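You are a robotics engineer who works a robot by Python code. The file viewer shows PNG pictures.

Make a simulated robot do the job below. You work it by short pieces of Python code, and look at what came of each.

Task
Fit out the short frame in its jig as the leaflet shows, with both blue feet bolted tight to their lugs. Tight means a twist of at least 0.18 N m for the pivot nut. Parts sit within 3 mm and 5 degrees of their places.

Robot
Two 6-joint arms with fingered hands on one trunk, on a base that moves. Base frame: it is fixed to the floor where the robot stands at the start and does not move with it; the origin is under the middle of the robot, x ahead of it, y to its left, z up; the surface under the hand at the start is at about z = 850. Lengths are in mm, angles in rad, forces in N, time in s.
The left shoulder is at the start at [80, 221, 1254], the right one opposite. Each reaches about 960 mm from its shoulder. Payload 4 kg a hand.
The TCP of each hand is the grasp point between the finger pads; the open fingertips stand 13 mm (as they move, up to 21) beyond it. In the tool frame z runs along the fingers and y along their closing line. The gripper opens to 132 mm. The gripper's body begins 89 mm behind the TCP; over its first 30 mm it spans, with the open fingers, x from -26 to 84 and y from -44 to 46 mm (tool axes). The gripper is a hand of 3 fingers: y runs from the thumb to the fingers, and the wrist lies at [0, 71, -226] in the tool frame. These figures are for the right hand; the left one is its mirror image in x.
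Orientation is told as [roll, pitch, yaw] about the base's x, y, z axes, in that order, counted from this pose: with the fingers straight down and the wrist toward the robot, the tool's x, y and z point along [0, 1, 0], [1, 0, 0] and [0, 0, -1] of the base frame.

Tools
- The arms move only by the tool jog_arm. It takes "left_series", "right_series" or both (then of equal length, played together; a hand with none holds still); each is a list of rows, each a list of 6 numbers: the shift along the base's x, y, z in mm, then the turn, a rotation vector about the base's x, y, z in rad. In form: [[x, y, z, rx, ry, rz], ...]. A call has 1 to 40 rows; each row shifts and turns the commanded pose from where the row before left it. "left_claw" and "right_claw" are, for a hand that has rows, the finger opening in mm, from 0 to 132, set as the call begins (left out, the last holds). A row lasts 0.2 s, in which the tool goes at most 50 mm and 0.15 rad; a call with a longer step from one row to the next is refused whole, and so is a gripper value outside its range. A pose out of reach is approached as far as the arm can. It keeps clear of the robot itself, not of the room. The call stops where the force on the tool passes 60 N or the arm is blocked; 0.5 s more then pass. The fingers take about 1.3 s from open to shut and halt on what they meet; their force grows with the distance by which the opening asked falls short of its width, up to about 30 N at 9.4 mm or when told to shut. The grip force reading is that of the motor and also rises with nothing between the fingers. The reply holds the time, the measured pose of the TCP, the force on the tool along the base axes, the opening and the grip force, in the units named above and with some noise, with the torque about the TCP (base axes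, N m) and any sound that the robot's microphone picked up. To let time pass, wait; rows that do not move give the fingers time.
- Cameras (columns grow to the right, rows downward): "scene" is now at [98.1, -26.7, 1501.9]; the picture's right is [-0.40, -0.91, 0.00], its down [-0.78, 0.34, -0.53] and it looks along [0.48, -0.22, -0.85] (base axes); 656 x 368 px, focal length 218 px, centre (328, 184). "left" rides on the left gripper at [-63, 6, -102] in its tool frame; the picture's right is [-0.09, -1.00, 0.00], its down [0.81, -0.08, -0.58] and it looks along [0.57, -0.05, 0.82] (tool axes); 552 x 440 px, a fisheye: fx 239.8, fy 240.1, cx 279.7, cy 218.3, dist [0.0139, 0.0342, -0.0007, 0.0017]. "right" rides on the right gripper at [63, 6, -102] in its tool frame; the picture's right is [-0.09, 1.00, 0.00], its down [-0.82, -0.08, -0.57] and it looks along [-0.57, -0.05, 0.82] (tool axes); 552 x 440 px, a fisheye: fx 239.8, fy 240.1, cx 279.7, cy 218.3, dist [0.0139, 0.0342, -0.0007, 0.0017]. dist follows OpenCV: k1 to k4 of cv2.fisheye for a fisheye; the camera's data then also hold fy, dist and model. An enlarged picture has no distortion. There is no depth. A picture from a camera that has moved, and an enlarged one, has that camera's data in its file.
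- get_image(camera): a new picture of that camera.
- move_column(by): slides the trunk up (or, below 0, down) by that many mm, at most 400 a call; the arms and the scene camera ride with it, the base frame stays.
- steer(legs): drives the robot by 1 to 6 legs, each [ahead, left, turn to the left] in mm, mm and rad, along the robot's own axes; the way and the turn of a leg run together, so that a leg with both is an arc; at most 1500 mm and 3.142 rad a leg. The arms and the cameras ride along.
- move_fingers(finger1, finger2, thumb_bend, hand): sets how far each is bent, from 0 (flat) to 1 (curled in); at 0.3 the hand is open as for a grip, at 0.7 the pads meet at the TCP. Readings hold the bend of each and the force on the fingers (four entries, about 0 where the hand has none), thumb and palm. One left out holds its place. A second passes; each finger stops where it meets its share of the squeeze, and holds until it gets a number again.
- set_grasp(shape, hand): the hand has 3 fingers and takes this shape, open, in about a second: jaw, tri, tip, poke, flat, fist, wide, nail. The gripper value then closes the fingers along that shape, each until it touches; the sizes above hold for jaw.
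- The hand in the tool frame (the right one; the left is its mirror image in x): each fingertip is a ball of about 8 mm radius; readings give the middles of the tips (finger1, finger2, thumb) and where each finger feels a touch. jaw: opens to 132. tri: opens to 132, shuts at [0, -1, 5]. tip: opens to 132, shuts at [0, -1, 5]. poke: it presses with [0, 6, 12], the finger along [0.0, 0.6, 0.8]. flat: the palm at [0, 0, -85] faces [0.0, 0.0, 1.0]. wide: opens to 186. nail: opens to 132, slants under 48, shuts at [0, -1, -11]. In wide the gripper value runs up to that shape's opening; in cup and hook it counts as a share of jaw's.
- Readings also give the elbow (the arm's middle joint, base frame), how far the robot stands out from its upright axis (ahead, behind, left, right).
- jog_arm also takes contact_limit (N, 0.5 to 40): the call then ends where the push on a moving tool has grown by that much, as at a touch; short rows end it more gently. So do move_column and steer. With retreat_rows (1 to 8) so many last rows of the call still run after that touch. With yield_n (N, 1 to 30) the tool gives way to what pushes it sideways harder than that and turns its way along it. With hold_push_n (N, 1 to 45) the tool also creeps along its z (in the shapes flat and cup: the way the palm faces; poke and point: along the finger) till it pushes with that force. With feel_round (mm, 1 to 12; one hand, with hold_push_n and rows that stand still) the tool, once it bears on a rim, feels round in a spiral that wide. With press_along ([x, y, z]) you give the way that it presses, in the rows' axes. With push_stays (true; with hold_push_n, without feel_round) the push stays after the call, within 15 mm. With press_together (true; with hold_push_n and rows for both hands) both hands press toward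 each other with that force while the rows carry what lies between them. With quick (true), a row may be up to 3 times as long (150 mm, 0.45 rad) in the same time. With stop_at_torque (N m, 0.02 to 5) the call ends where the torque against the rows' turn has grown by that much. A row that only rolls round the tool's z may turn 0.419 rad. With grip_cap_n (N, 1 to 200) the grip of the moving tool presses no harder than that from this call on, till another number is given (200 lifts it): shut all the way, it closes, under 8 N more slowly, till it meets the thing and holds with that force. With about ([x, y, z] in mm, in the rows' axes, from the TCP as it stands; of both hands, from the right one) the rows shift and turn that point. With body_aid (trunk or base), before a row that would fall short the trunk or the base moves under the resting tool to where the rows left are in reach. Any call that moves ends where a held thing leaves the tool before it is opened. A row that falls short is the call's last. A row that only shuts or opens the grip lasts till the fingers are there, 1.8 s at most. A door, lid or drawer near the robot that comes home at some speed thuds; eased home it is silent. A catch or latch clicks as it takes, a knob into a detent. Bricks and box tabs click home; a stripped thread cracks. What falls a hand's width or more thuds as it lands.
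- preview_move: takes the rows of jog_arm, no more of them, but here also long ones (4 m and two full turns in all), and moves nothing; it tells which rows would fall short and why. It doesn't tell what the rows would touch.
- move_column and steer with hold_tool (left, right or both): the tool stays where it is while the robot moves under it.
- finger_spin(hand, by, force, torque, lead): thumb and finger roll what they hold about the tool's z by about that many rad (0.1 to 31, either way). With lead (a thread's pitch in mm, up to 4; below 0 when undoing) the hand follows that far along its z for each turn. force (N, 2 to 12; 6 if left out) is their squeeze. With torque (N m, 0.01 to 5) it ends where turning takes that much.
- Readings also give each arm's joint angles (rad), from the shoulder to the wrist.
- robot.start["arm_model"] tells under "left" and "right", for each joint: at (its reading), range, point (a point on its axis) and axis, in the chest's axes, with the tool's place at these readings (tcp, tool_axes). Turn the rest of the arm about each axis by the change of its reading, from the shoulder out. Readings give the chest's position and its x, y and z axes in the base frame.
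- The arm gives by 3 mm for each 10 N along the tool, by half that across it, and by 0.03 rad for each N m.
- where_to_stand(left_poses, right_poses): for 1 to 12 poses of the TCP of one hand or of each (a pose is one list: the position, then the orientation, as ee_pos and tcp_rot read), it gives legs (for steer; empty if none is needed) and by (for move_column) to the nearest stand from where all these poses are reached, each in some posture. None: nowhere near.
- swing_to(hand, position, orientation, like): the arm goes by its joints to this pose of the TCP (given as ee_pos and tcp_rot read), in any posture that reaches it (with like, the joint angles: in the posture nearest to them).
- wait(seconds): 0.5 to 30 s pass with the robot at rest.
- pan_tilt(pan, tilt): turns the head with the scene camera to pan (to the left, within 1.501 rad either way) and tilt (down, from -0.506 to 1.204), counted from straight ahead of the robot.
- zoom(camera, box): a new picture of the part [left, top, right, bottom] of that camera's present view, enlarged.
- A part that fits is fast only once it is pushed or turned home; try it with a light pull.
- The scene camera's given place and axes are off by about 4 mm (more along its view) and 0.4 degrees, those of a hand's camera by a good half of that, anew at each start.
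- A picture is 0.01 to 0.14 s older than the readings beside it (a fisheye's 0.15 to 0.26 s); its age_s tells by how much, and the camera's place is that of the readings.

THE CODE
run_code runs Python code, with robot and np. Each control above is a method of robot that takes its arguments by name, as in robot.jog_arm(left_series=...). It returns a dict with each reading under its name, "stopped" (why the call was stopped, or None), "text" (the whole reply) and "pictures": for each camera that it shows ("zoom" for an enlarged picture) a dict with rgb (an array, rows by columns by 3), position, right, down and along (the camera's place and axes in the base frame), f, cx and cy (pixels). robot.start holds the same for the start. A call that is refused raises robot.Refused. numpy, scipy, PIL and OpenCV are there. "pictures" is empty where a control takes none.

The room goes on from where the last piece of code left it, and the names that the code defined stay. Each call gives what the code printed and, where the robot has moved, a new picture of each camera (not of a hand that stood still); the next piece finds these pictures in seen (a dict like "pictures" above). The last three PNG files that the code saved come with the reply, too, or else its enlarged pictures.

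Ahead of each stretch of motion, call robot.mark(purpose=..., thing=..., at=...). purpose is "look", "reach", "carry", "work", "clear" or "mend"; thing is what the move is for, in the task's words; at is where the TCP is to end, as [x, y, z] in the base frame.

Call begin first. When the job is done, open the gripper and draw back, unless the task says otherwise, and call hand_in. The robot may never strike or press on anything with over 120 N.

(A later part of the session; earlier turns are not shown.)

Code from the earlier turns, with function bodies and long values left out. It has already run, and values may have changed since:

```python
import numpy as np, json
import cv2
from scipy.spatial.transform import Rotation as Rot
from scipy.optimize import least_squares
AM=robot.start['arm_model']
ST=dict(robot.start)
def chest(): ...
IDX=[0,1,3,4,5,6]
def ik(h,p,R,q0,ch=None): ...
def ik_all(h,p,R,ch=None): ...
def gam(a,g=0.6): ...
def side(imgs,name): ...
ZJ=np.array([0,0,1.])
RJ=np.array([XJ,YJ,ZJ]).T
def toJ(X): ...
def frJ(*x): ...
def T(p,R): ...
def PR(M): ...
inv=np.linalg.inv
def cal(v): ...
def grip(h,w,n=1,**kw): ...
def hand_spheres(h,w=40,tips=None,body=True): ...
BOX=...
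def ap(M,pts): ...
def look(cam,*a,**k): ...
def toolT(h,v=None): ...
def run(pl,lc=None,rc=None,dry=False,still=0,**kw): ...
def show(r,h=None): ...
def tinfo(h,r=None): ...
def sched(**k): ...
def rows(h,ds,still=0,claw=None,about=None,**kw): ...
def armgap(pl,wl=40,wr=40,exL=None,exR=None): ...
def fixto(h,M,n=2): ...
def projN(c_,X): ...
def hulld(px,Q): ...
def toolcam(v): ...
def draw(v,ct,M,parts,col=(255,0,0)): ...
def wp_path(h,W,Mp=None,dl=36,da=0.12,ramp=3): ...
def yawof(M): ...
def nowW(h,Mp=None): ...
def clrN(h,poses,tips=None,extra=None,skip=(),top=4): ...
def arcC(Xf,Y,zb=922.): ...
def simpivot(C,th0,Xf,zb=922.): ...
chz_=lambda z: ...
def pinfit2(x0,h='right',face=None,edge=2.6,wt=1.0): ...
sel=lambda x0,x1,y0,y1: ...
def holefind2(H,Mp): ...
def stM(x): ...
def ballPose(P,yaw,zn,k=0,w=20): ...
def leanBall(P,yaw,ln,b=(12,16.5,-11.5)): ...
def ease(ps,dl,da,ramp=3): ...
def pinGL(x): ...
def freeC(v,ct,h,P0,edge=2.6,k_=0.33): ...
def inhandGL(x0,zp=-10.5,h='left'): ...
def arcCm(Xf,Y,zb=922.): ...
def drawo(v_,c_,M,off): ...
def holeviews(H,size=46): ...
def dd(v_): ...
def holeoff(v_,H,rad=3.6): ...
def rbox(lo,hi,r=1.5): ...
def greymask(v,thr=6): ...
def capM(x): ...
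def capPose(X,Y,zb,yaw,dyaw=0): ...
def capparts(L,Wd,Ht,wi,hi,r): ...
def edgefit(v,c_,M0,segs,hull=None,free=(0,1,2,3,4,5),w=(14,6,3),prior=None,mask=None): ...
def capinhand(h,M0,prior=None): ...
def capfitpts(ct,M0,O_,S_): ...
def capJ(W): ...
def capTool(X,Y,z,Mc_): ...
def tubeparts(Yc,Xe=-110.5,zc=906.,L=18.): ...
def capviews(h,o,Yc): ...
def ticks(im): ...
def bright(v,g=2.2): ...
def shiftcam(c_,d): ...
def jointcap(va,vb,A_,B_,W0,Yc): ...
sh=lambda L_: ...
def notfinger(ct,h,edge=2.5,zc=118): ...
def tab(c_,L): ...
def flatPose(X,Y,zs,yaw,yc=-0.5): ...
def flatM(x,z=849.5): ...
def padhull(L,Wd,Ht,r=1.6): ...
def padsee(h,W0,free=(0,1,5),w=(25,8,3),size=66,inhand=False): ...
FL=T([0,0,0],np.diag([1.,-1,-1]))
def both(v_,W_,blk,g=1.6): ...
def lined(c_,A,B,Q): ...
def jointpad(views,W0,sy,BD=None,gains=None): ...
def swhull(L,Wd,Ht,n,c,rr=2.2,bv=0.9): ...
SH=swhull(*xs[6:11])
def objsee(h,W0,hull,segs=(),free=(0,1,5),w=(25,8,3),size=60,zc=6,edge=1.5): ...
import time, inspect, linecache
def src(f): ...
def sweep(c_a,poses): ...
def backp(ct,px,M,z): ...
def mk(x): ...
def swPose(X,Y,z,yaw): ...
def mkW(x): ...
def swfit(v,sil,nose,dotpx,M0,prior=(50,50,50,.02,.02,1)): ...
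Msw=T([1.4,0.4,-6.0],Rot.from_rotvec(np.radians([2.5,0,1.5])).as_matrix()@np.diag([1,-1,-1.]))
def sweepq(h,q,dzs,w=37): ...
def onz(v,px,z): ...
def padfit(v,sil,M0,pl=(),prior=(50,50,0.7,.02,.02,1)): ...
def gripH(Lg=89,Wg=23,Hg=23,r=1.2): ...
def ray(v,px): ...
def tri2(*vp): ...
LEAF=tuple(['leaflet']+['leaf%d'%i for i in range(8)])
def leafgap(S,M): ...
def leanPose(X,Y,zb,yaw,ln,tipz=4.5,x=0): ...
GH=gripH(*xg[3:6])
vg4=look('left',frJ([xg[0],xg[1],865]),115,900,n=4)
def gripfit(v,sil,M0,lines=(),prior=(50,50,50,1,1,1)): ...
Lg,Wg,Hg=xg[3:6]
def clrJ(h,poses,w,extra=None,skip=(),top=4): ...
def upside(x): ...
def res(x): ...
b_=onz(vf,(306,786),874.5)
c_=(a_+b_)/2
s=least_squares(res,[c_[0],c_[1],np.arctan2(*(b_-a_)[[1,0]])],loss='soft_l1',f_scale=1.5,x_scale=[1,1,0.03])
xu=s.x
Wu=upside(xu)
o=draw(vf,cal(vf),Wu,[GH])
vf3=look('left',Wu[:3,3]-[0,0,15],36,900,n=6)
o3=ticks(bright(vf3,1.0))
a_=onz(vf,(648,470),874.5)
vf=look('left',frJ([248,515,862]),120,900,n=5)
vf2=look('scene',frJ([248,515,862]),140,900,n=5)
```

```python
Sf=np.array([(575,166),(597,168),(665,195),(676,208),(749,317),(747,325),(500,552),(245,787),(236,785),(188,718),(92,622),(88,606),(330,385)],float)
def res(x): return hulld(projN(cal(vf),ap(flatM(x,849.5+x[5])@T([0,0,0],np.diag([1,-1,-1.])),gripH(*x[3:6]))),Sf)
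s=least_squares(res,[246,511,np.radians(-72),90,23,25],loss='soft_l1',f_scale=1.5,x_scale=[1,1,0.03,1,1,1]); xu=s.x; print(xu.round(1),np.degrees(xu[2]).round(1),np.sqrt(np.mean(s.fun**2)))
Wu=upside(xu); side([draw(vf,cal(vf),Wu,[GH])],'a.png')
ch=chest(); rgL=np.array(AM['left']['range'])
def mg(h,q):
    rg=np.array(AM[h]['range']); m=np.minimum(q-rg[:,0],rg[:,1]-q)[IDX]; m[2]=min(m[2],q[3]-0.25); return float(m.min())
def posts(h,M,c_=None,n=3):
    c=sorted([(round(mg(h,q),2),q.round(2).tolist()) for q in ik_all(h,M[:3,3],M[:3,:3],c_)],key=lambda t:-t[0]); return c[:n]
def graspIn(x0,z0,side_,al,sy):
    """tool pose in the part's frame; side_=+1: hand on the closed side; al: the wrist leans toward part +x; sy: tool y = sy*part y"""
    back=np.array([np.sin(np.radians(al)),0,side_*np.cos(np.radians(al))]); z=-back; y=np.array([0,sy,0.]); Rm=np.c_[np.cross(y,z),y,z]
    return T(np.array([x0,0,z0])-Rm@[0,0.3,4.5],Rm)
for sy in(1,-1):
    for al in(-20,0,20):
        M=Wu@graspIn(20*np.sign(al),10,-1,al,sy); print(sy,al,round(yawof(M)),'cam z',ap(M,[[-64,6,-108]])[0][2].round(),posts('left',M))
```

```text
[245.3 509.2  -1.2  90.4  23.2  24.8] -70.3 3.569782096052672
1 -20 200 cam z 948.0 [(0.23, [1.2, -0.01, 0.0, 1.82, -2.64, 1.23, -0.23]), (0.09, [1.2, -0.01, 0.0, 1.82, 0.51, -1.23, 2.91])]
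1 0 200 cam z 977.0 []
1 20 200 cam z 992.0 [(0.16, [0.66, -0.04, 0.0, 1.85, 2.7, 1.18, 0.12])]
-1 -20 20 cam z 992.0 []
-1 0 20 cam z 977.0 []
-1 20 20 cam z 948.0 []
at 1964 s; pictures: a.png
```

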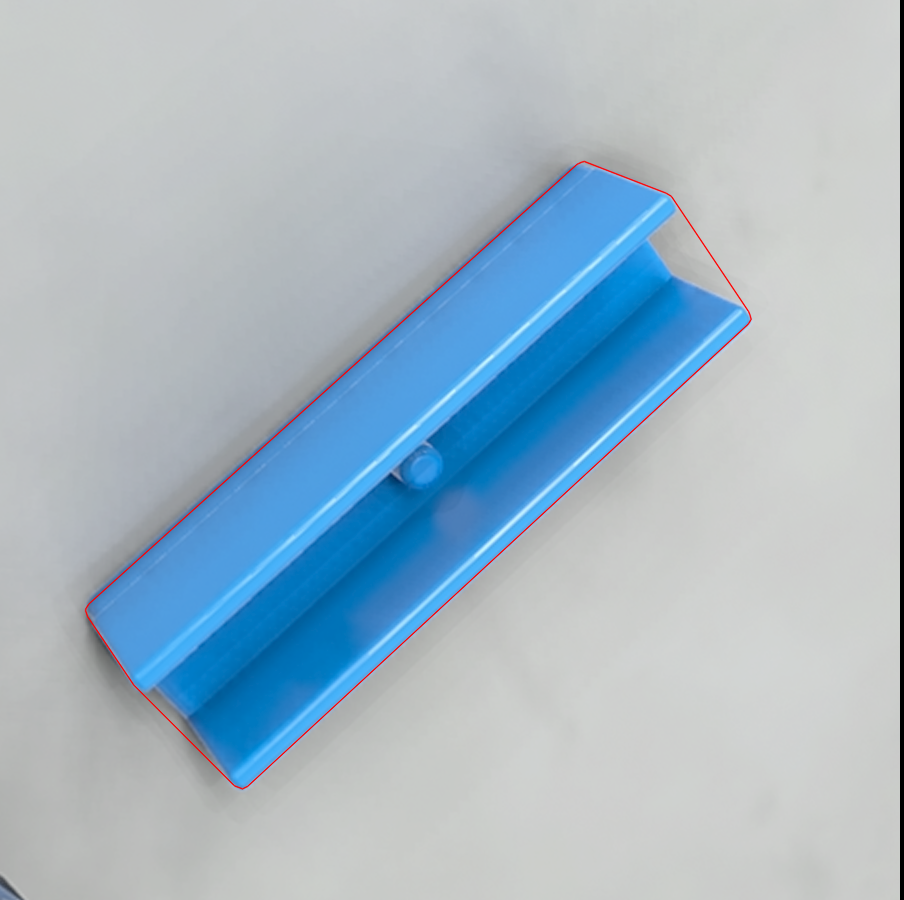

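```python
def standW(X,Y,A,up=1,past=0):
    """part standing on its end, its open side facing azimuth A; up=+1: part +x is the upper end"""
    o=RJ@np.array([np.cos(np.radians(A)),np.sin(np.radians(A)),0]); x=ZJ*up; z=-o; Rm=np.c_[x,np.cross(z,x),z]
    piv=frJ([X,Y,849.5])+o*Hg/2; M=T(frJ([X,Y,849.5+Lg/2])+o*Hg/2,Rm); Rr=Rot.from_rotvec(np.cross(ZJ,o)*np.radians(past)).as_matrix()
    return T(piv,Rr)@T(-piv,np.eye(3))@M
t0=time.time()
for A in(90,120,150,180,210,240,270):
    W=standW(330,500,A); print('open side to',A)
    for nm,G in(('  put cam under',graspIn(20,10,-1,20,1)),('  put cam up   ',graspIn(20,10,-1,20,-1)),('  take sy+',graspIn(3,13,1,18,1)),('  take sy-',graspIn(3,13,1,18,-1))):
        M=W@G; print(nm,round(ap(M,[[-64,6,-108]])[0][2]),[(m,np.array(q)[IDX].round(1).tolist()) for m,q in posts('left',M,n=2)])
print(time.time()-t0)
```

```text
open side to 90
  put cam under 893 [(0.49, [1.3, 0.6, 0.8, -1.8, 1.5, -0.5]), (0.33, [1.3, 0.6, 0.8, 1.3, -1.5, 2.7])]
  put cam up    1014 []
  take sy+ 994 [(0.56, [0.4, 0.1, 1.4, 1.8, 1.0, 0.2]), (0.04, [0.4, 0.1, 1.4, -1.4, -1.0, -3.0])]
  take sy- 872 []
open side to 120
  put cam under 893 [(0.55, [1.3, 0.2, 1.4, -1.8, 1.1, -0.2]), (0.01, [1.3, 0.2, 1.4, 1.3, -1.1, 3.0])]
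  put cam up    1014 []
  take sy+ 994 [(0.53, [0.4, 0.5, 0.8, 1.8, 1.4, 0.5]), (0.33, [0.4, 0.5, 0.8, -1.4, -1.4, -2.7])]
  take sy- 872 []
open side to 150
  put cam under 893 [(0.31, [1.2, -0.2, 1.7, -2.1, 0.5, 0.2]), (0.08, [1.2, -0.2, 1.7, 1.0, -0.5, -2.9])]
  put cam up    1014 [(0.01, [1.3, 0.2, 1.3, 1.2, -2.0, 0.0])]
  take sy+ 994 []
  take sy- 872 []
open side to 180
  put cam under 893 [(0.18, [0.8, -0.3, 1.8, -1.0, -0.5, -0.7]), (0.18, [0.8, -0.3, 1.8, 2.1, 0.5, 2.4])]
  put cam up    1014 [(0.36, [1.2, -0.1, 1.7, 1.3, -1.4, 0.2]), (0.11, [1.2, -0.1, 1.7, -1.8, 1.4, -2.9])]
  take sy+ 994 []
  take sy- 872 []
open side to 210
  put cam under 893 [(0.31, [0.5, -0.2, 1.7, -1.3, -1.3, -0.3]), (0.15, [0.5, -0.2, 1.7, 1.8, 1.3, 2.8])]
  put cam up    1014 [(0.18, [0.9, -0.3, 1.8, -2.0, 0.6, -2.6]), (0.18, [0.9, -0.3, 1.8, 1.2, -0.6, 0.6])]
  take sy+ 994 []
  take sy- 872 []
open side to 240
  put cam under 893 [(0.1, [0.4, 0.2, 1.4, -1.3, -1.9, -0.1])]
  put cam up    1014 [(0.27, [0.5, -0.2, 1.8, -0.9, -0.4, 2.7]), (0.27, [0.5, -0.2, 1.8, 2.3, 0.4, -0.4])]
  take sy+ 994 []
  take sy- 872 []
open side to 270
  put cam under 893 []
  put cam up    1014 [(0.55, [0.4, 0.1, 1.4, 1.9, 1.0, 0.1])]
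  take sy+ 994 []
  take sy- 872 [(0.33, [1.3, 0.6, 0.6, -1.8, 1.5, -0.6]), (0.33, [1.3, 0.6, 0.6, 1.3, -1.5, 2.6])]
42.868228912353516
at 1964 s; pictures: none, as the robot has not moved
```

```python
def overS(v,S,Mt,idx):
    im=gam(v['rgb'],0.7).copy(); c_=cal(v)
    for i in idx:
        P=ap(Mt,[S[i,:3]])[0]; d=P-c_['position']; n=np.linalg.norm(d); u=np.cross(d,[0,0,1.]); u/=np.linalg.norm(u); w=np.cross(d/n,u); k=S[i,3]*n/np.sqrt(n*n-S[i,3]**2)
        t=np.linspace(0,2*np.pi,40); q=projN(c_,P+k*(np.outer(np.cos(t),u)+np.outer(np.sin(t),w))); cv2.polylines(im,[np.round(q).astype(np.int32)],True,(255,0,0),1,cv2.LINE_AA)
    return im
Mt=toolT('left'); vth=look('left',ap(Mt,[[0,-22,-22]])[0],110,900,n=3); Mt=toolT('left',vth)
Sx=hand_spheres('left',0,tips=ST['left_fingertips']); print(ST['left_fingertips'],Sx[[28,33,38]].round(1))
Mt4=toolT('left',vg4); S4=hand_spheres('left',0,tips=[[-11.5,18,4.7],[12.5,18.3,5.6],[0.4,-16.7,3.4]])
side([overS(vth,Sx,Mt,range(28,42)),overS(vg4,S4,Mt4,range(28,40))],'a.png')
```

```text
[[-12.2, 4.6, 4.4], [12.6, 3.8, 4.3], [-0.3, -3.0, 3.0]] [[ -0.3  -3.    3.    8. ]
 [ -0.2 -21.  -17.    9.5]
 [ -0.1 -38.  -45.   12. ]]
at 1964 s; pictures: a.png
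```

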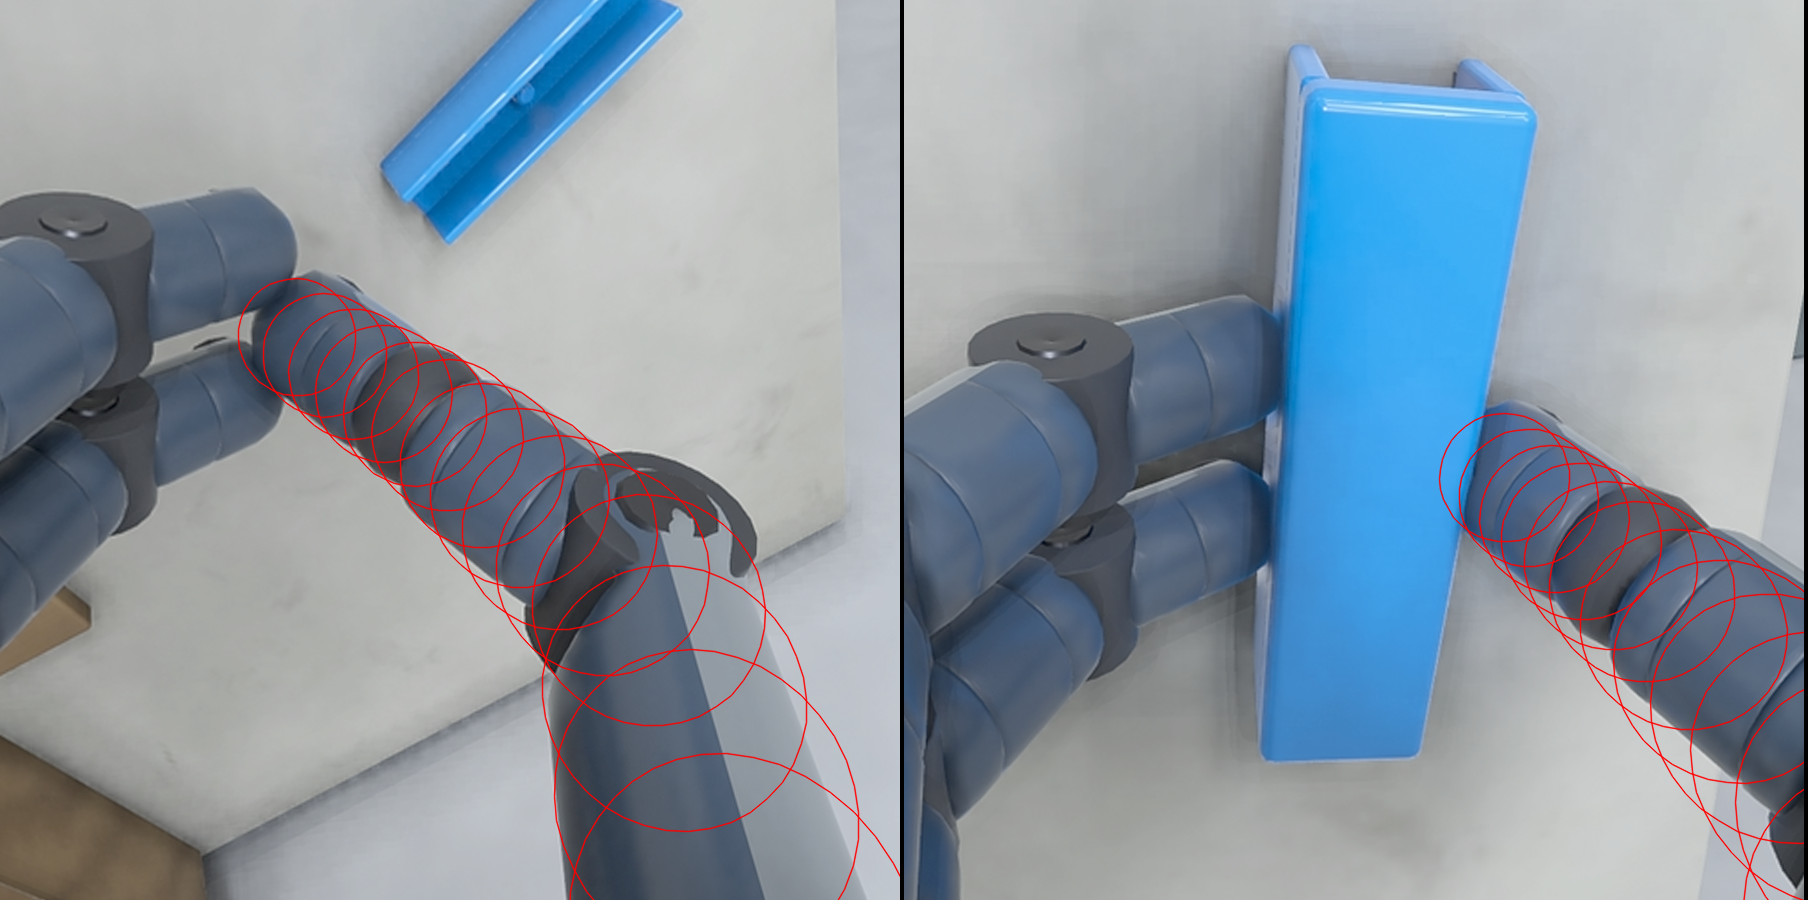

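```python
Mt=toolT('right'); vs9=look('right',ap(Mt,[[1.8,0,-4]])[0],70,900,n=5); side([ticks(bright(vs9,1.3)),draw(vs9,toolcam(vs9),Msw,[SH])],'a.png')
BOX['bluegrip']=([218,462,849],[273,556,876])
Mp=Msw@FL; W0=nowW('right',Mp); print(W0)
psR=wp_path('right',[W0,[240,-157,965,147],[218,-143,915,144],[218,-143,881,144]],Mp,dl=24,da=0.1,ramp=3)
psL=wp_path('left',[nowW('left'),[280,370,1000,213],[345,312,990,192]],dl=24,da=0.11,ramp=3)
pl=sched(left=(psL,0),right=(psR,0)); print(len(psL),len(psR),min(armgap(pl))); clrN('right',psR,skip=('table','board')+LEAF); clrJ('left',psL,33); run(pl,dry=True)
```

```text
[ 295.73 -191.31  993.88  150.63]
12 11 274
 clear right [('padR', (18.1, 10, 49)), ('key', (20.5, 10, 19)), ('blockR', (24.1, 10, 49)), ('topbar', (35.5, 10, 38))]
 clear left [('tubeL', (75.8, 11, 14)), ('topbar', (80.9, 11, 14)), ('board', (115.1, 11, 14)), ('padL', (115.7, 4, 21))] leaflet (10.3, 28)
 left: 11 rows, ik err 0.0000, margins [1.37 0.33 0.23 2.15 0.35 0.13], end q [ 0.42  0.23  0.    1.94 -0.21 -1.49 -2.88], elbow zmin 1035
 right: 11 rows, ik err 0.0000, margins [1.47 0.92 1.08 2.55 0.73 0.16], end q [-0.4   0.46  0.    1.25 -0.31 -1.13 -2.62], elbow zmin 1094
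every row is in reach
at 1964 s; pictures: scene, a.png
```

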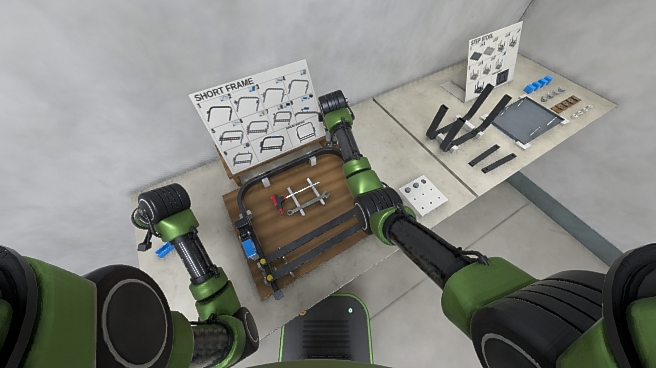

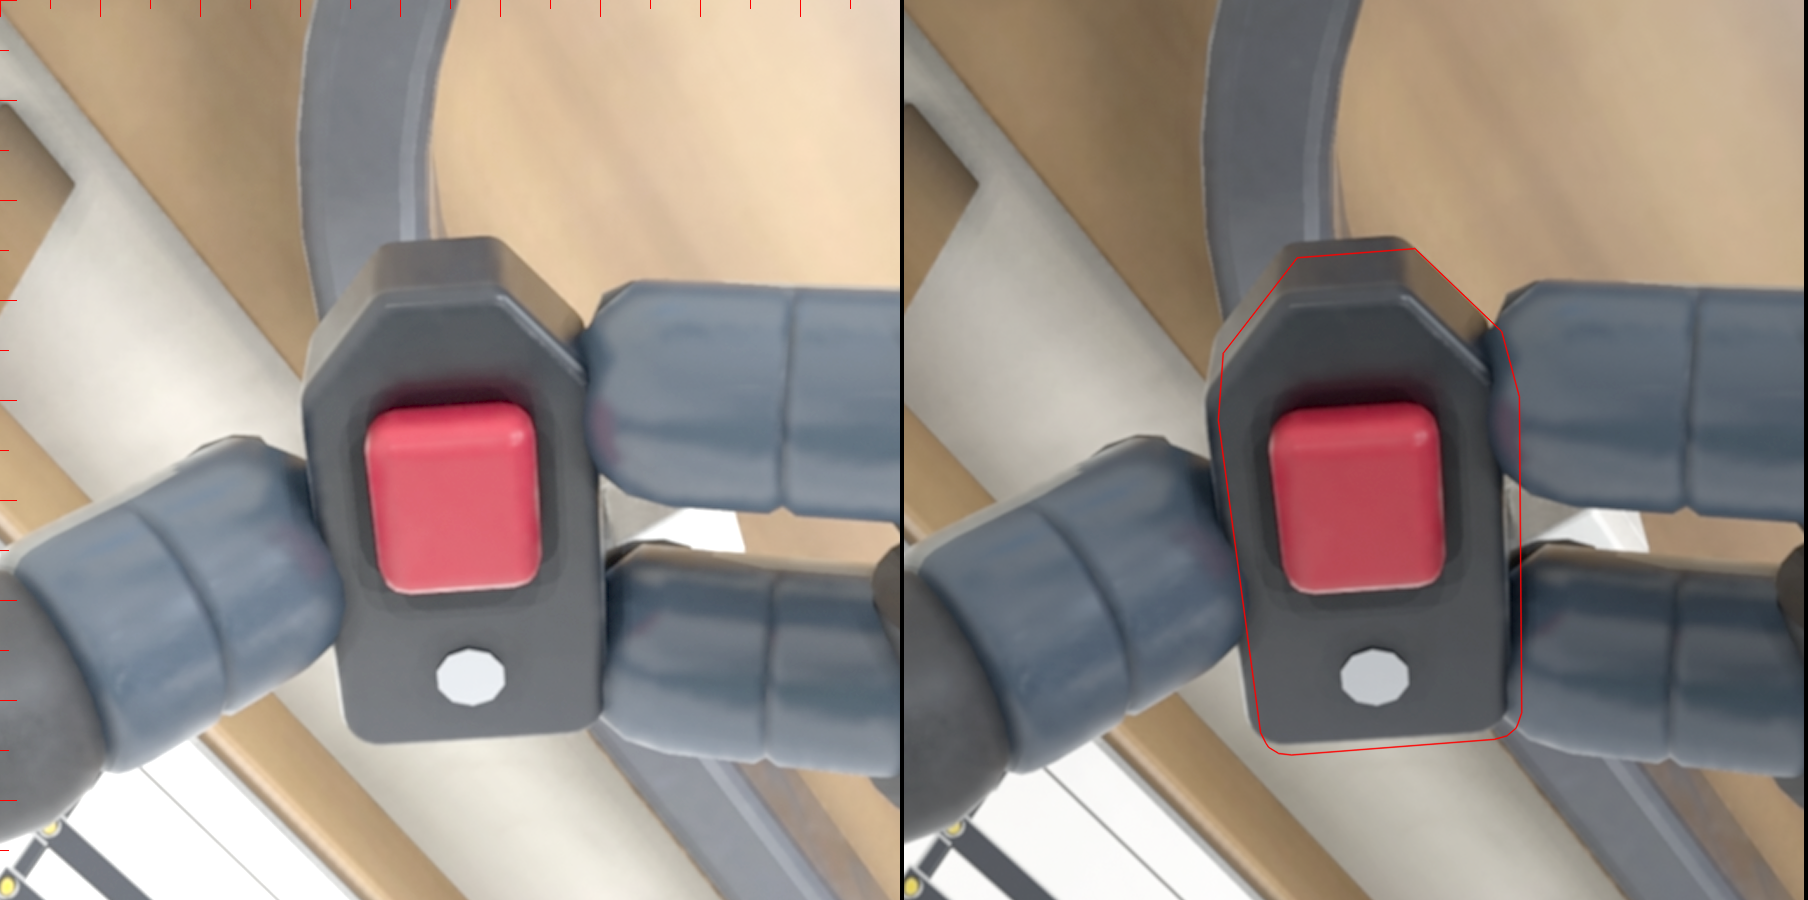

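```python
sil9=[(385,244),(440,240),(495,237),(540,278),(580,322),(600,510),(604,600),(598,712),(570,733),(470,739),(375,743),(352,735),(340,690),(312,480),(303,400),(310,335),(345,288)]
Msw,o=swfit(vs9,sil9,[(385,298),(497,293)],(471,676),Msw,prior=(50,50,1,.02,.03,1))
Mp=Msw@FL; W0=nowW('right',Mp); print(W0)
psR=wp_path('right',[W0,[240,-157,965,147],[218,-143,915,144],[218,-143,880,144]],Mp,dl=24,da=0.1,ramp=3); pl=sched(left=(psL,0),right=(psR,0))
robot.mark(purpose="mend", thing="switch", at=psR[-1][0].round(1).tolist())
r=run(pl,lc=33); 
r=rows('right',[(0,0,-1.1)]*10,contact_limit=1.3); tinfo('right',r)
Mt=toolT('right'); v10=look('right',ap(Mt,[[1.8,0,-4]])[0],70,900,n=4); side([o,draw(v10,toolcam(v10),Msw,[SH])],'a.png'); print(toJ((Mt@Msw)[:3,3]))
```

```text
in tool [ 1.05 -0.64 -3.97] [ 2.2 -4.   1.7] rms 1.62
[ 296.82 -191.5   991.85  150.31]
 left: 11 rows, ik err 0.0000, margins [1.37 0.33 0.23 2.15 0.35 0.13], end q [ 0.42  0.23  0.    1.94 -0.21 -1.49 -2.88], elbow zmin 1035
 right: 11 rows, ik err 0.0000, margins [1.44 0.94 1.08 2.49 0.72 0.16], end q [-0.43  0.48  0.    1.22 -0.38 -1.15 -2.62], elbow zmin 1097
t=1966.8 stop=None
 left J[346.5, 312.6, 990.5] F(J)[0.1, 0.5, -0.3] T(J)[0.0, -0.03, 0.01] w 31.0 gf 0.0 q [0.42, 0.23, 1.95, -0.21, -1.5, -2.88]
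 right J[216.5, -142.9, 876.3] F(J)[-0.4, -1.0, -0.4] T(J)[0.02, 0.03, 0.02] w 15.8 gf 13.4 q [-0.43, 0.47, 1.25, -0.38, -1.16, -2.62]
  >> stops so far: 1
  left J [346.5 312.6 990.5]  miss(J) [1.7 0.6 0.6] rot miss [-0. -1.  2.]
  right J [ 216.5 -142.9  876.3]  miss(J) [-1.2 -0.9 -0. ] rot miss [-2. -4. -0.]
t=1969.2 stop=stopped in row 9 (right hand): the force on the tool changed by as much as was asked; the commanded pose now lies on the row's line, as far along as the tool got
 right J[217.0, -143.0, 868.2] F(J)[1.0, -0.1, 0.6] T(J)[0.0, 0.04, 0.02] w 15.9 gf 12.8 q [-0.43, 0.47, 1.23, -0.38, -1.14, -2.62]
  >> stops so far: 1 | stopped in row 9 (right hand): the force on the tool changed by as much as was asked; the commanded pose now lies on the row's line, as far along as the tool got
  tipsJ [[198.4, -143.3, 882.5], [211.0, -123.9, 878.7], [231.0, -151.0, 879.8]] TCP [ 217.3 -143.   868.6]
   ['right_touch: [[12.0, 9.6, -12.1], [-10.7, 11.1, -11.0], [0.7, -10.3, -12.3]]'] tips [[11.7, 16.0, -12.5], [-11.6, 16.3, -10.3], [-0.3, -15.4, -11.9]] F [5.4, 6.0, 0.0, 0.1, 11.4, 0.1]
[ 217.48 -144.13  872.59]
at 1969 s; pictures: scene, right, left, a.png
```

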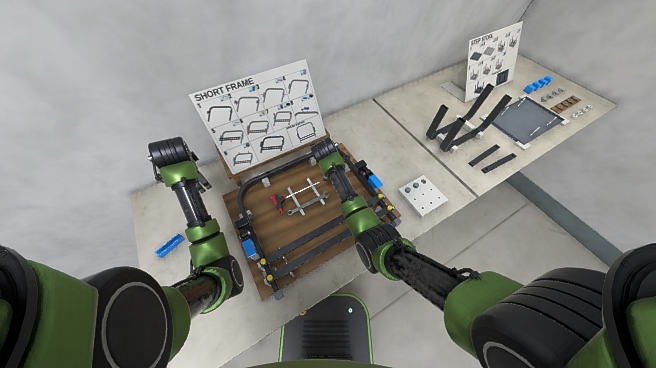

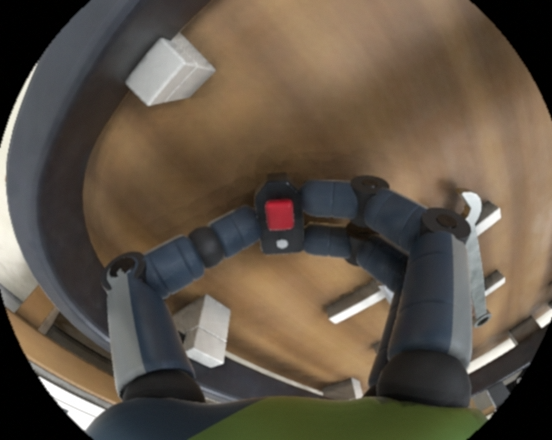

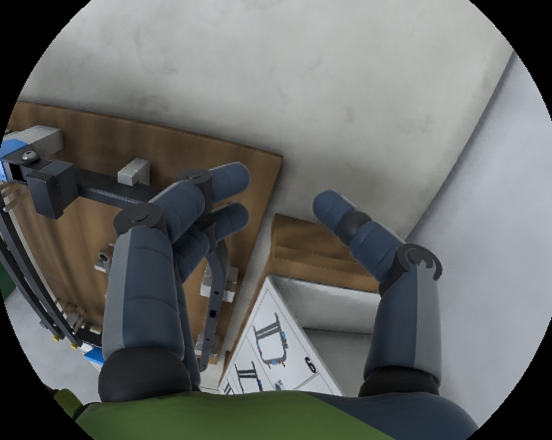

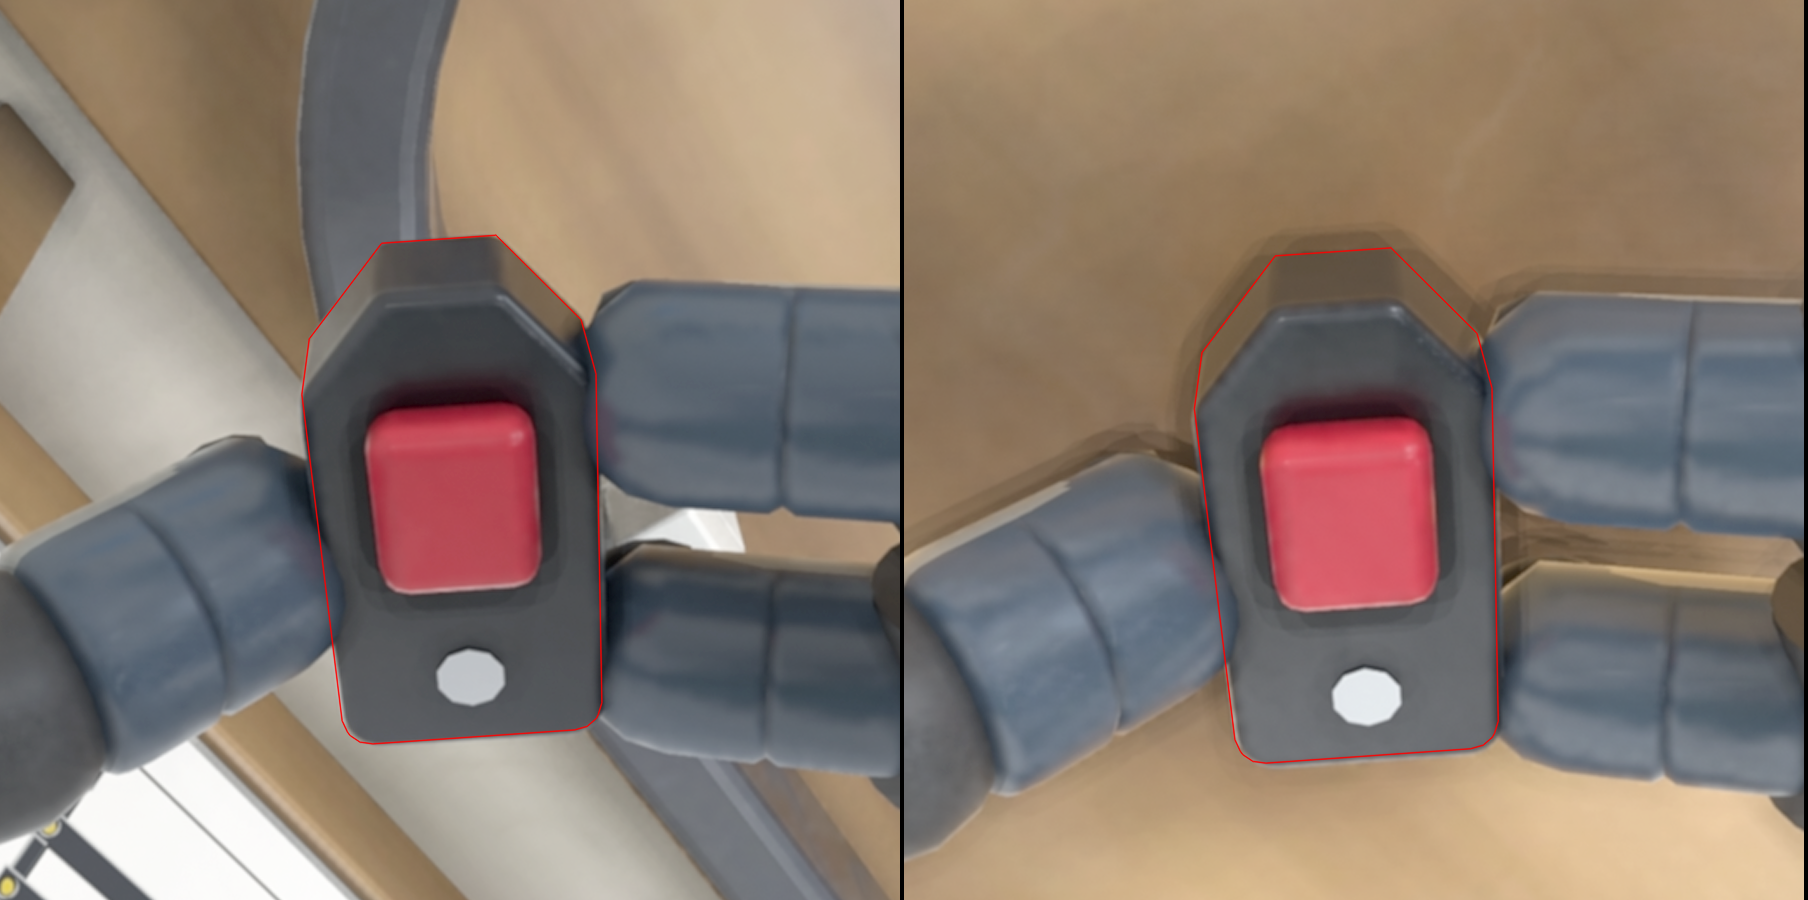

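```python
Wb=Mt@Msw
r=grip('right',28,2)
Mt=toolT('right'); v11=look('right',ap(Mt,[[1.8,0,-4]])[0],70,900,n=4); side([ticks(bright(v11,1.3)),draw(v11,toolcam(v11),Msw,[SH])],'a.png'); print(ST['right_finger forces'])
```

```text
t=1970.6 stop=None
 right J[216.9, -143.0, 868.3] F(J)[0.2, -0.6, -0.6] T(J)[0.01, -0.01, 0.01] w 27.8 gf 0.1 q [-0.43, 0.47, 1.23, -0.38, -1.14, -2.62]
  >> stops so far: 1
  tips [[12.5, 21.7, -11.1], [-12.4, 21.8, -11.4], [0.1, -22.0, -11.8]] forces [0.0, 0.0, 0.1, 0.0, 0.1, 0.0]
[0.0, 0.0, 0.1, 0.0, 0.1, 0.0]
at 1971 s; pictures: scene, right, a.png
```

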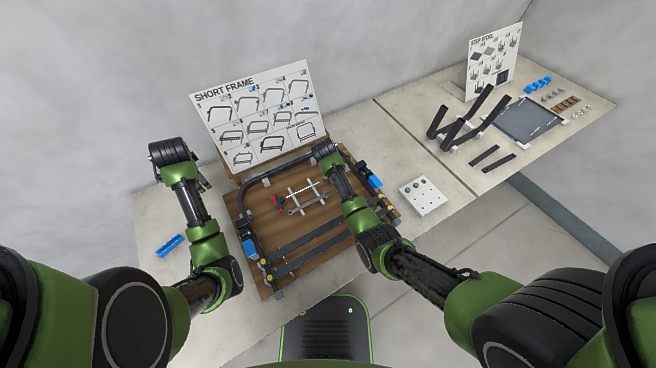

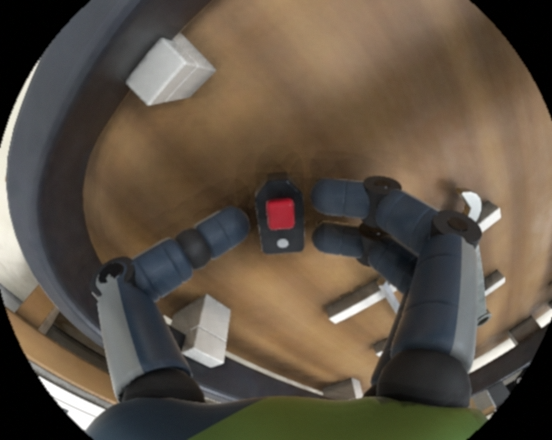

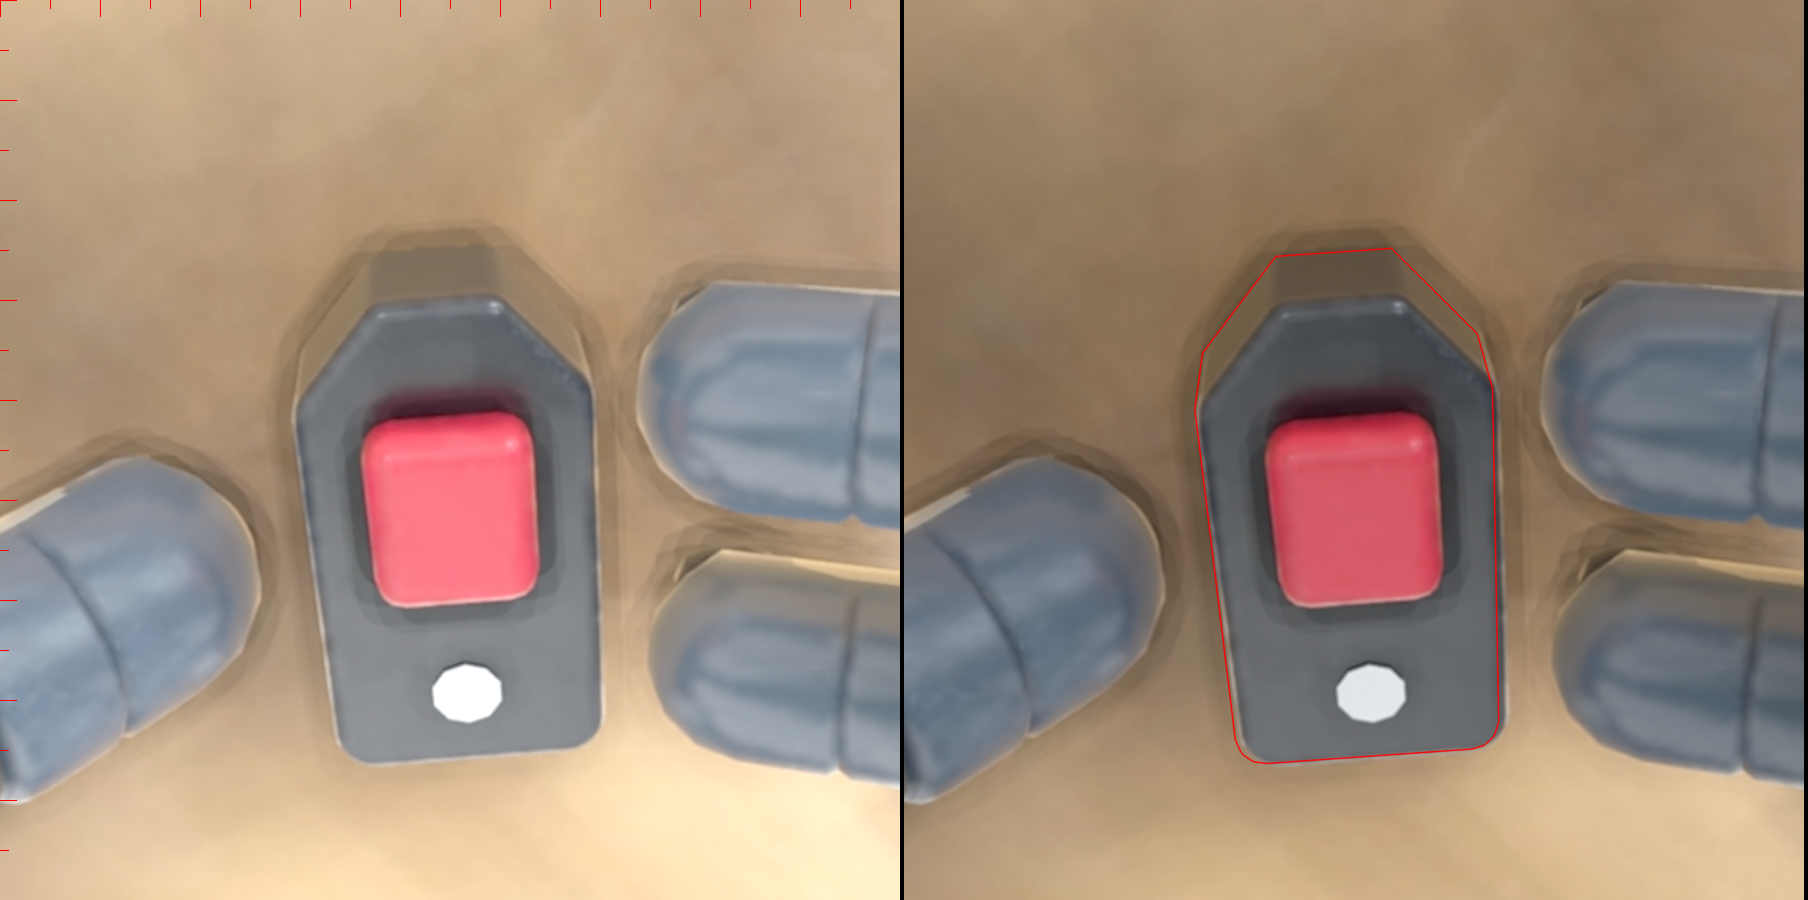

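```python
Pb=toJ(Wb[:3,3]); Mg=leanPose(Pb[0],Pb[1],Pb[2]+5.6,143.8,3,tipz=4.3,x=2.0); Mg[:3,3]+=Mg[:3,1]*0.4
e,rv=fixto('right',Mg); Mup=T(Mg[:3,3]+[0,0,31],Mg[:3,:3]); clrJ('right',[PR(Mup)],132); clrJ('right',[PR(Mg)],28)
up=e[2]+31
robot.mark(purpose="mend", thing="switch", at=Mg[:3,3].round(1).tolist())
r=rows('right',[(0,0,up*.12),(0,0,up*.26),(e[0]*.3,e[1]*.3,up*.3,*(rv*.3)),(e[0]*.4,e[1]*.4,up*.22,*(rv*.4)),(e[0]*.3,e[1]*.3,up*.1,*(rv*.3))])
r=show(robot.set_grasp(shape='jaw',hand='right'),'right')
r=rows('right',[(0,0,0),(0,0,0),(0,0,-2),(0,0,-3),(0,0,-5),(0,0,-5),(0,0,-3)],still=3,claw=29); tinfo('right',r)
v12=look('right',ap(Wb,[[0,0,6]])[0],70,900,n=5); Mt=toolT('right',v12); side([ticks(bright(v12,1.3)),draw(v12,cal(v12),Wb,[SH])],'a.png'); print(ap(inv(Wb)@Mt,ST['right_fingertips']).round(1))
```

```text
to go [ 1.1  0.9 13.9] [   5. -113.  -33.]
 clear right [('key', (11.0, 0, 14)), ('spanner', (16.3, 0, 14)), ('topbar', (28.0, 0, 28)), ('tubeR', (28.6, 0, 28))] leaflet (79.0, 28)
 clear right [('board', (6.3, 0, 0)), ('table', (17.3, 0, 0)), ('key', (19.9, 0, 19)), ('padR', (23.7, 0, 49))] leaflet (99.5, 38)
t=1972.1 stop=None
 right J[219.8, -141.1, 914.5] F(J)[-0.3, -0.2, -0.2] T(J)[0.02, 0.02, -0.01] w 27.8 gf 0.1 q [-0.42, 0.41, 1.43, -0.37, -1.19, -2.59]
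  >> stops so far: 1
t=1973.0 stop=None
 right J[219.3, -141.0, 914.3] F(J)[-0.2, -1.0, -0.2] T(J)[0.0, -0.01, 0.02] w 130.4 gf 0.0 q [-0.42, 0.41, 1.43, -0.37, -1.19, -2.59]
  >> stops so far: 1
t=1976.9 stop=None
 right J[218.2, -141.3, 896.0] F(J)[0.1, 0.0, -0.9] T(J)[-0.01, 0.02, 0.0] w 29.0 gf 0.1 q [-0.42, 0.4, 1.39, -0.38, -1.14, -2.57]
  >> stops so far: 1
  tipsJ [[193.2, -138.3, 889.0], [207.0, -117.6, 889.7], [237.1, -155.9, 894.0]] TCP [ 218.3 -141.2  896.4]
   [] tips [[12.6, 22.3, 6.4], [-12.3, 23.4, 5.7], [0.7, -23.7, 3.6]] F [0.0, 0.0, 0.0, 0.0, 0.0, 0.0]
[[  9.6 -23.   16.4]
 [-15.3 -24.   17.2]
 [ -1.9  22.9  21.3]]
at 1977 s; pictures: scene, right, a.png
```

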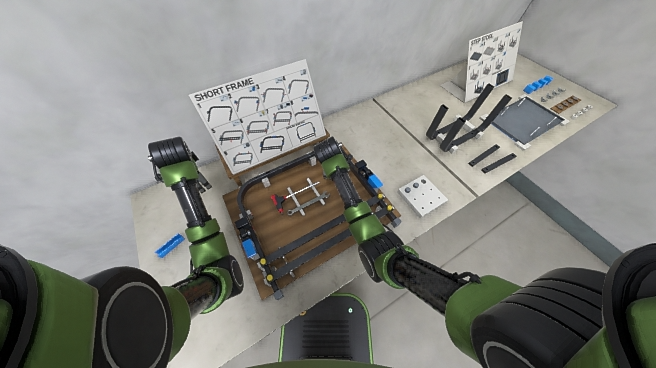

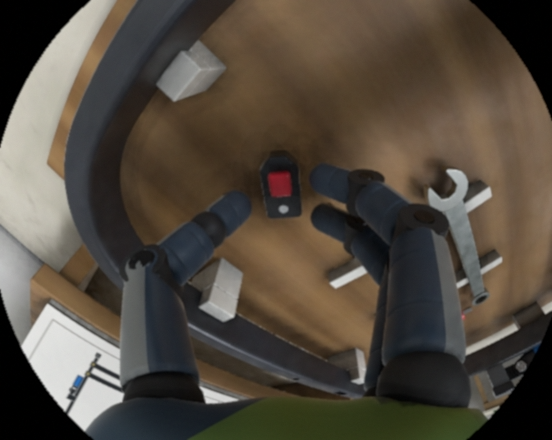

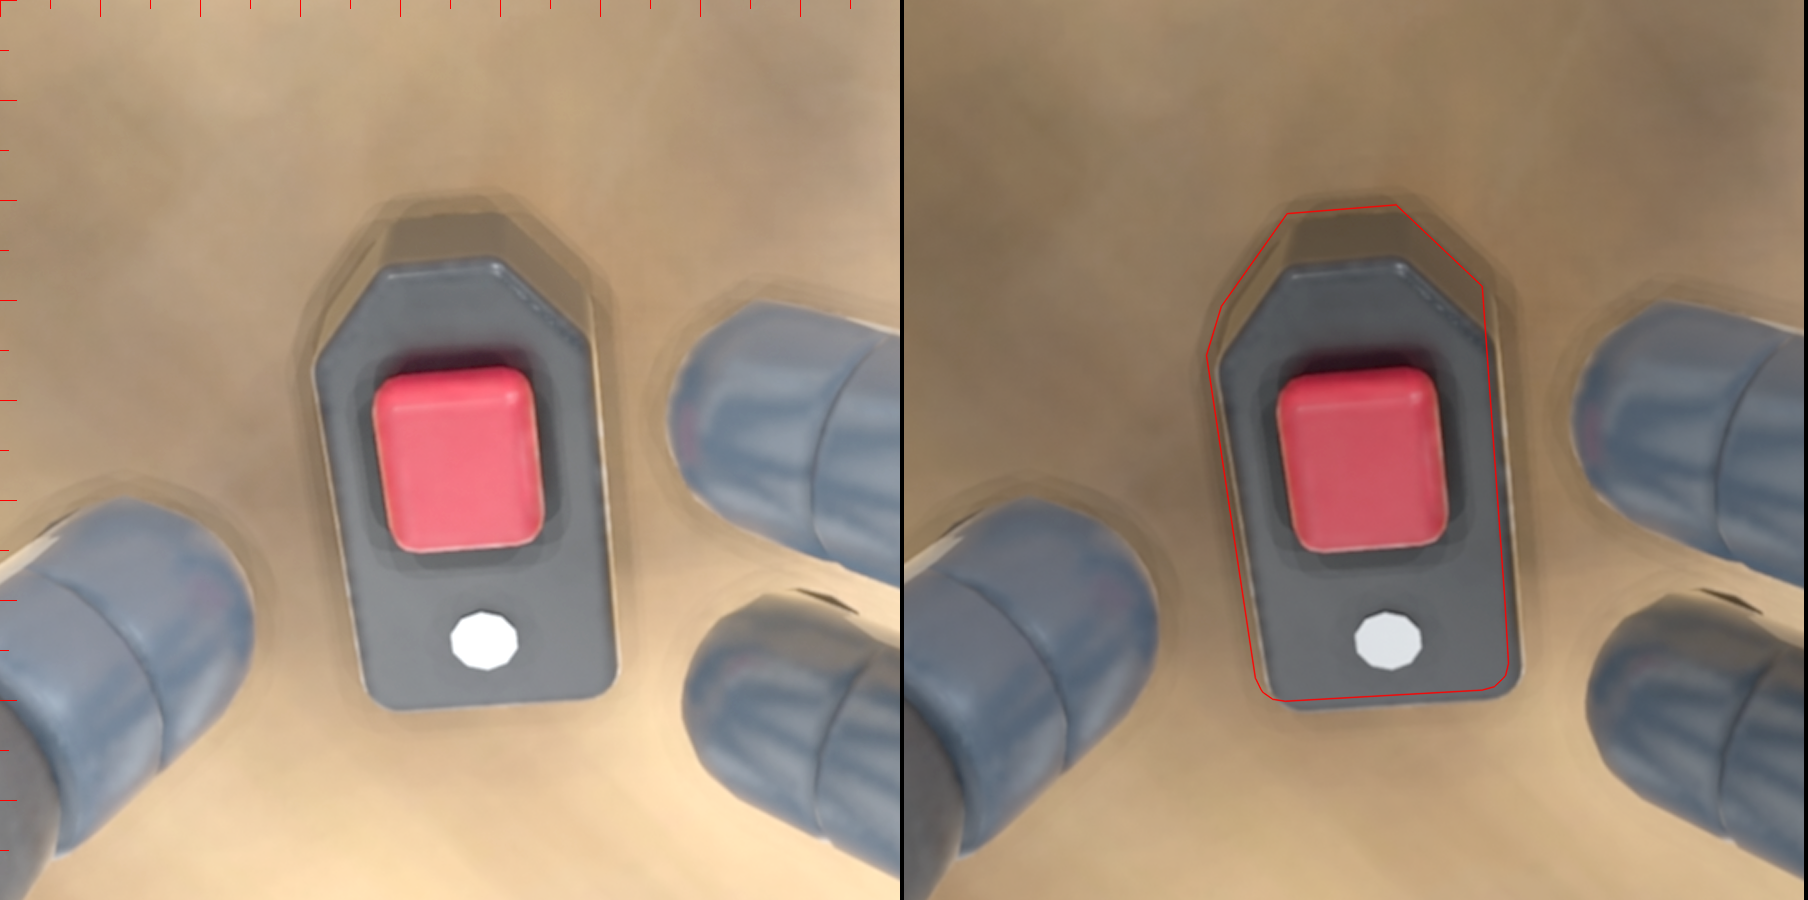

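```python
sil12=[(402,217),(450,213),(497,212),(545,255),(585,293),(596,345),(609,510),(620,665),(590,698),(490,704),(392,710),(372,702),(362,670),(340,530),(314,372),(328,320),(365,265)]
M12,o=swfit(v12,sil12,[(392,268),(495,262)],(484,640),inv(Mt)@Wb,prior=(50,50,0.7,.004,.004,1)); Wb2=Mt@M12; print(toJ(Wb2[:3,3]),yawof(Wb2@FL))
Pb=toJ(Wb2[:3,3]); Mg=leanPose(Pb[0],Pb[1],Pb[2]+5.2,yawof(Wb2@FL),1.5,tipz=4.7,x=2.2); Mg[:3,3]+=Mg[:3,1]*0.2
e=RJ.T@(Mg[:3,3]-Mt[:3,3]); rv=RJ.T@Rot.from_matrix(Mg[:3,:3]@Mt[:3,:3].T).as_rotvec(); print(e,rv)
r=rows('right',[(e[0]*.5,e[1]*.5,e[2]*.2,*(rv/2)),(e[0]*.5,e[1]*.5,e[2]*.35,*(rv/2)),(0,0,e[2]*.3),(0,0,e[2]*.15)],still=3); tinfo('right',r)
v13=look('right',ap(Wb2,[[0,0,6]])[0],70,900,n=5); Mt=toolT('right',v13); side([ticks(bright(v13,1.3)),draw(v13,cal(v13),Wb2,[SH])],'a.png'); print(ap(inv(Wb2)@Mt,ST['right_fingertips']).round(1))
```

```text
in tool [ 2.62  1.05 23.05] [-2.8 -0.1 -0.9] rms 1.87
[ 216.84 -143.31  873.36] 144.5024232428742
[ -0.47  -0.09 -13.18] [0.01 0.02 0.02]
t=1978.4 stop=None
 right J[217.9, -142.4, 883.3] F(J)[-0.2, 0.2, -1.0] T(J)[-0.03, 0.02, 0.0] w 29.0 gf 0.0 q [-0.42, 0.41, 1.34, -0.37, -1.12, -2.59]
  >> stops so far: 1
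  tipsJ [[192.7, -139.8, 876.2], [206.2, -118.9, 876.8], [237.0, -156.7, 880.4]] TCP [ 218.  -142.4  883.2]
   [] tips [[12.6, 22.3, 6.4], [-12.3, 23.4, 5.7], [0.7, -23.7, 3.6]] F [0.1, 0.0, 0.0, 0.0, 0.0, 0.1]
[[ 11.2 -21.7   2.9]
 [-13.7 -22.9   3.4]
 [ -0.8  24.2   7. ]]
at 1978 s; pictures: scene, right, a.png
```

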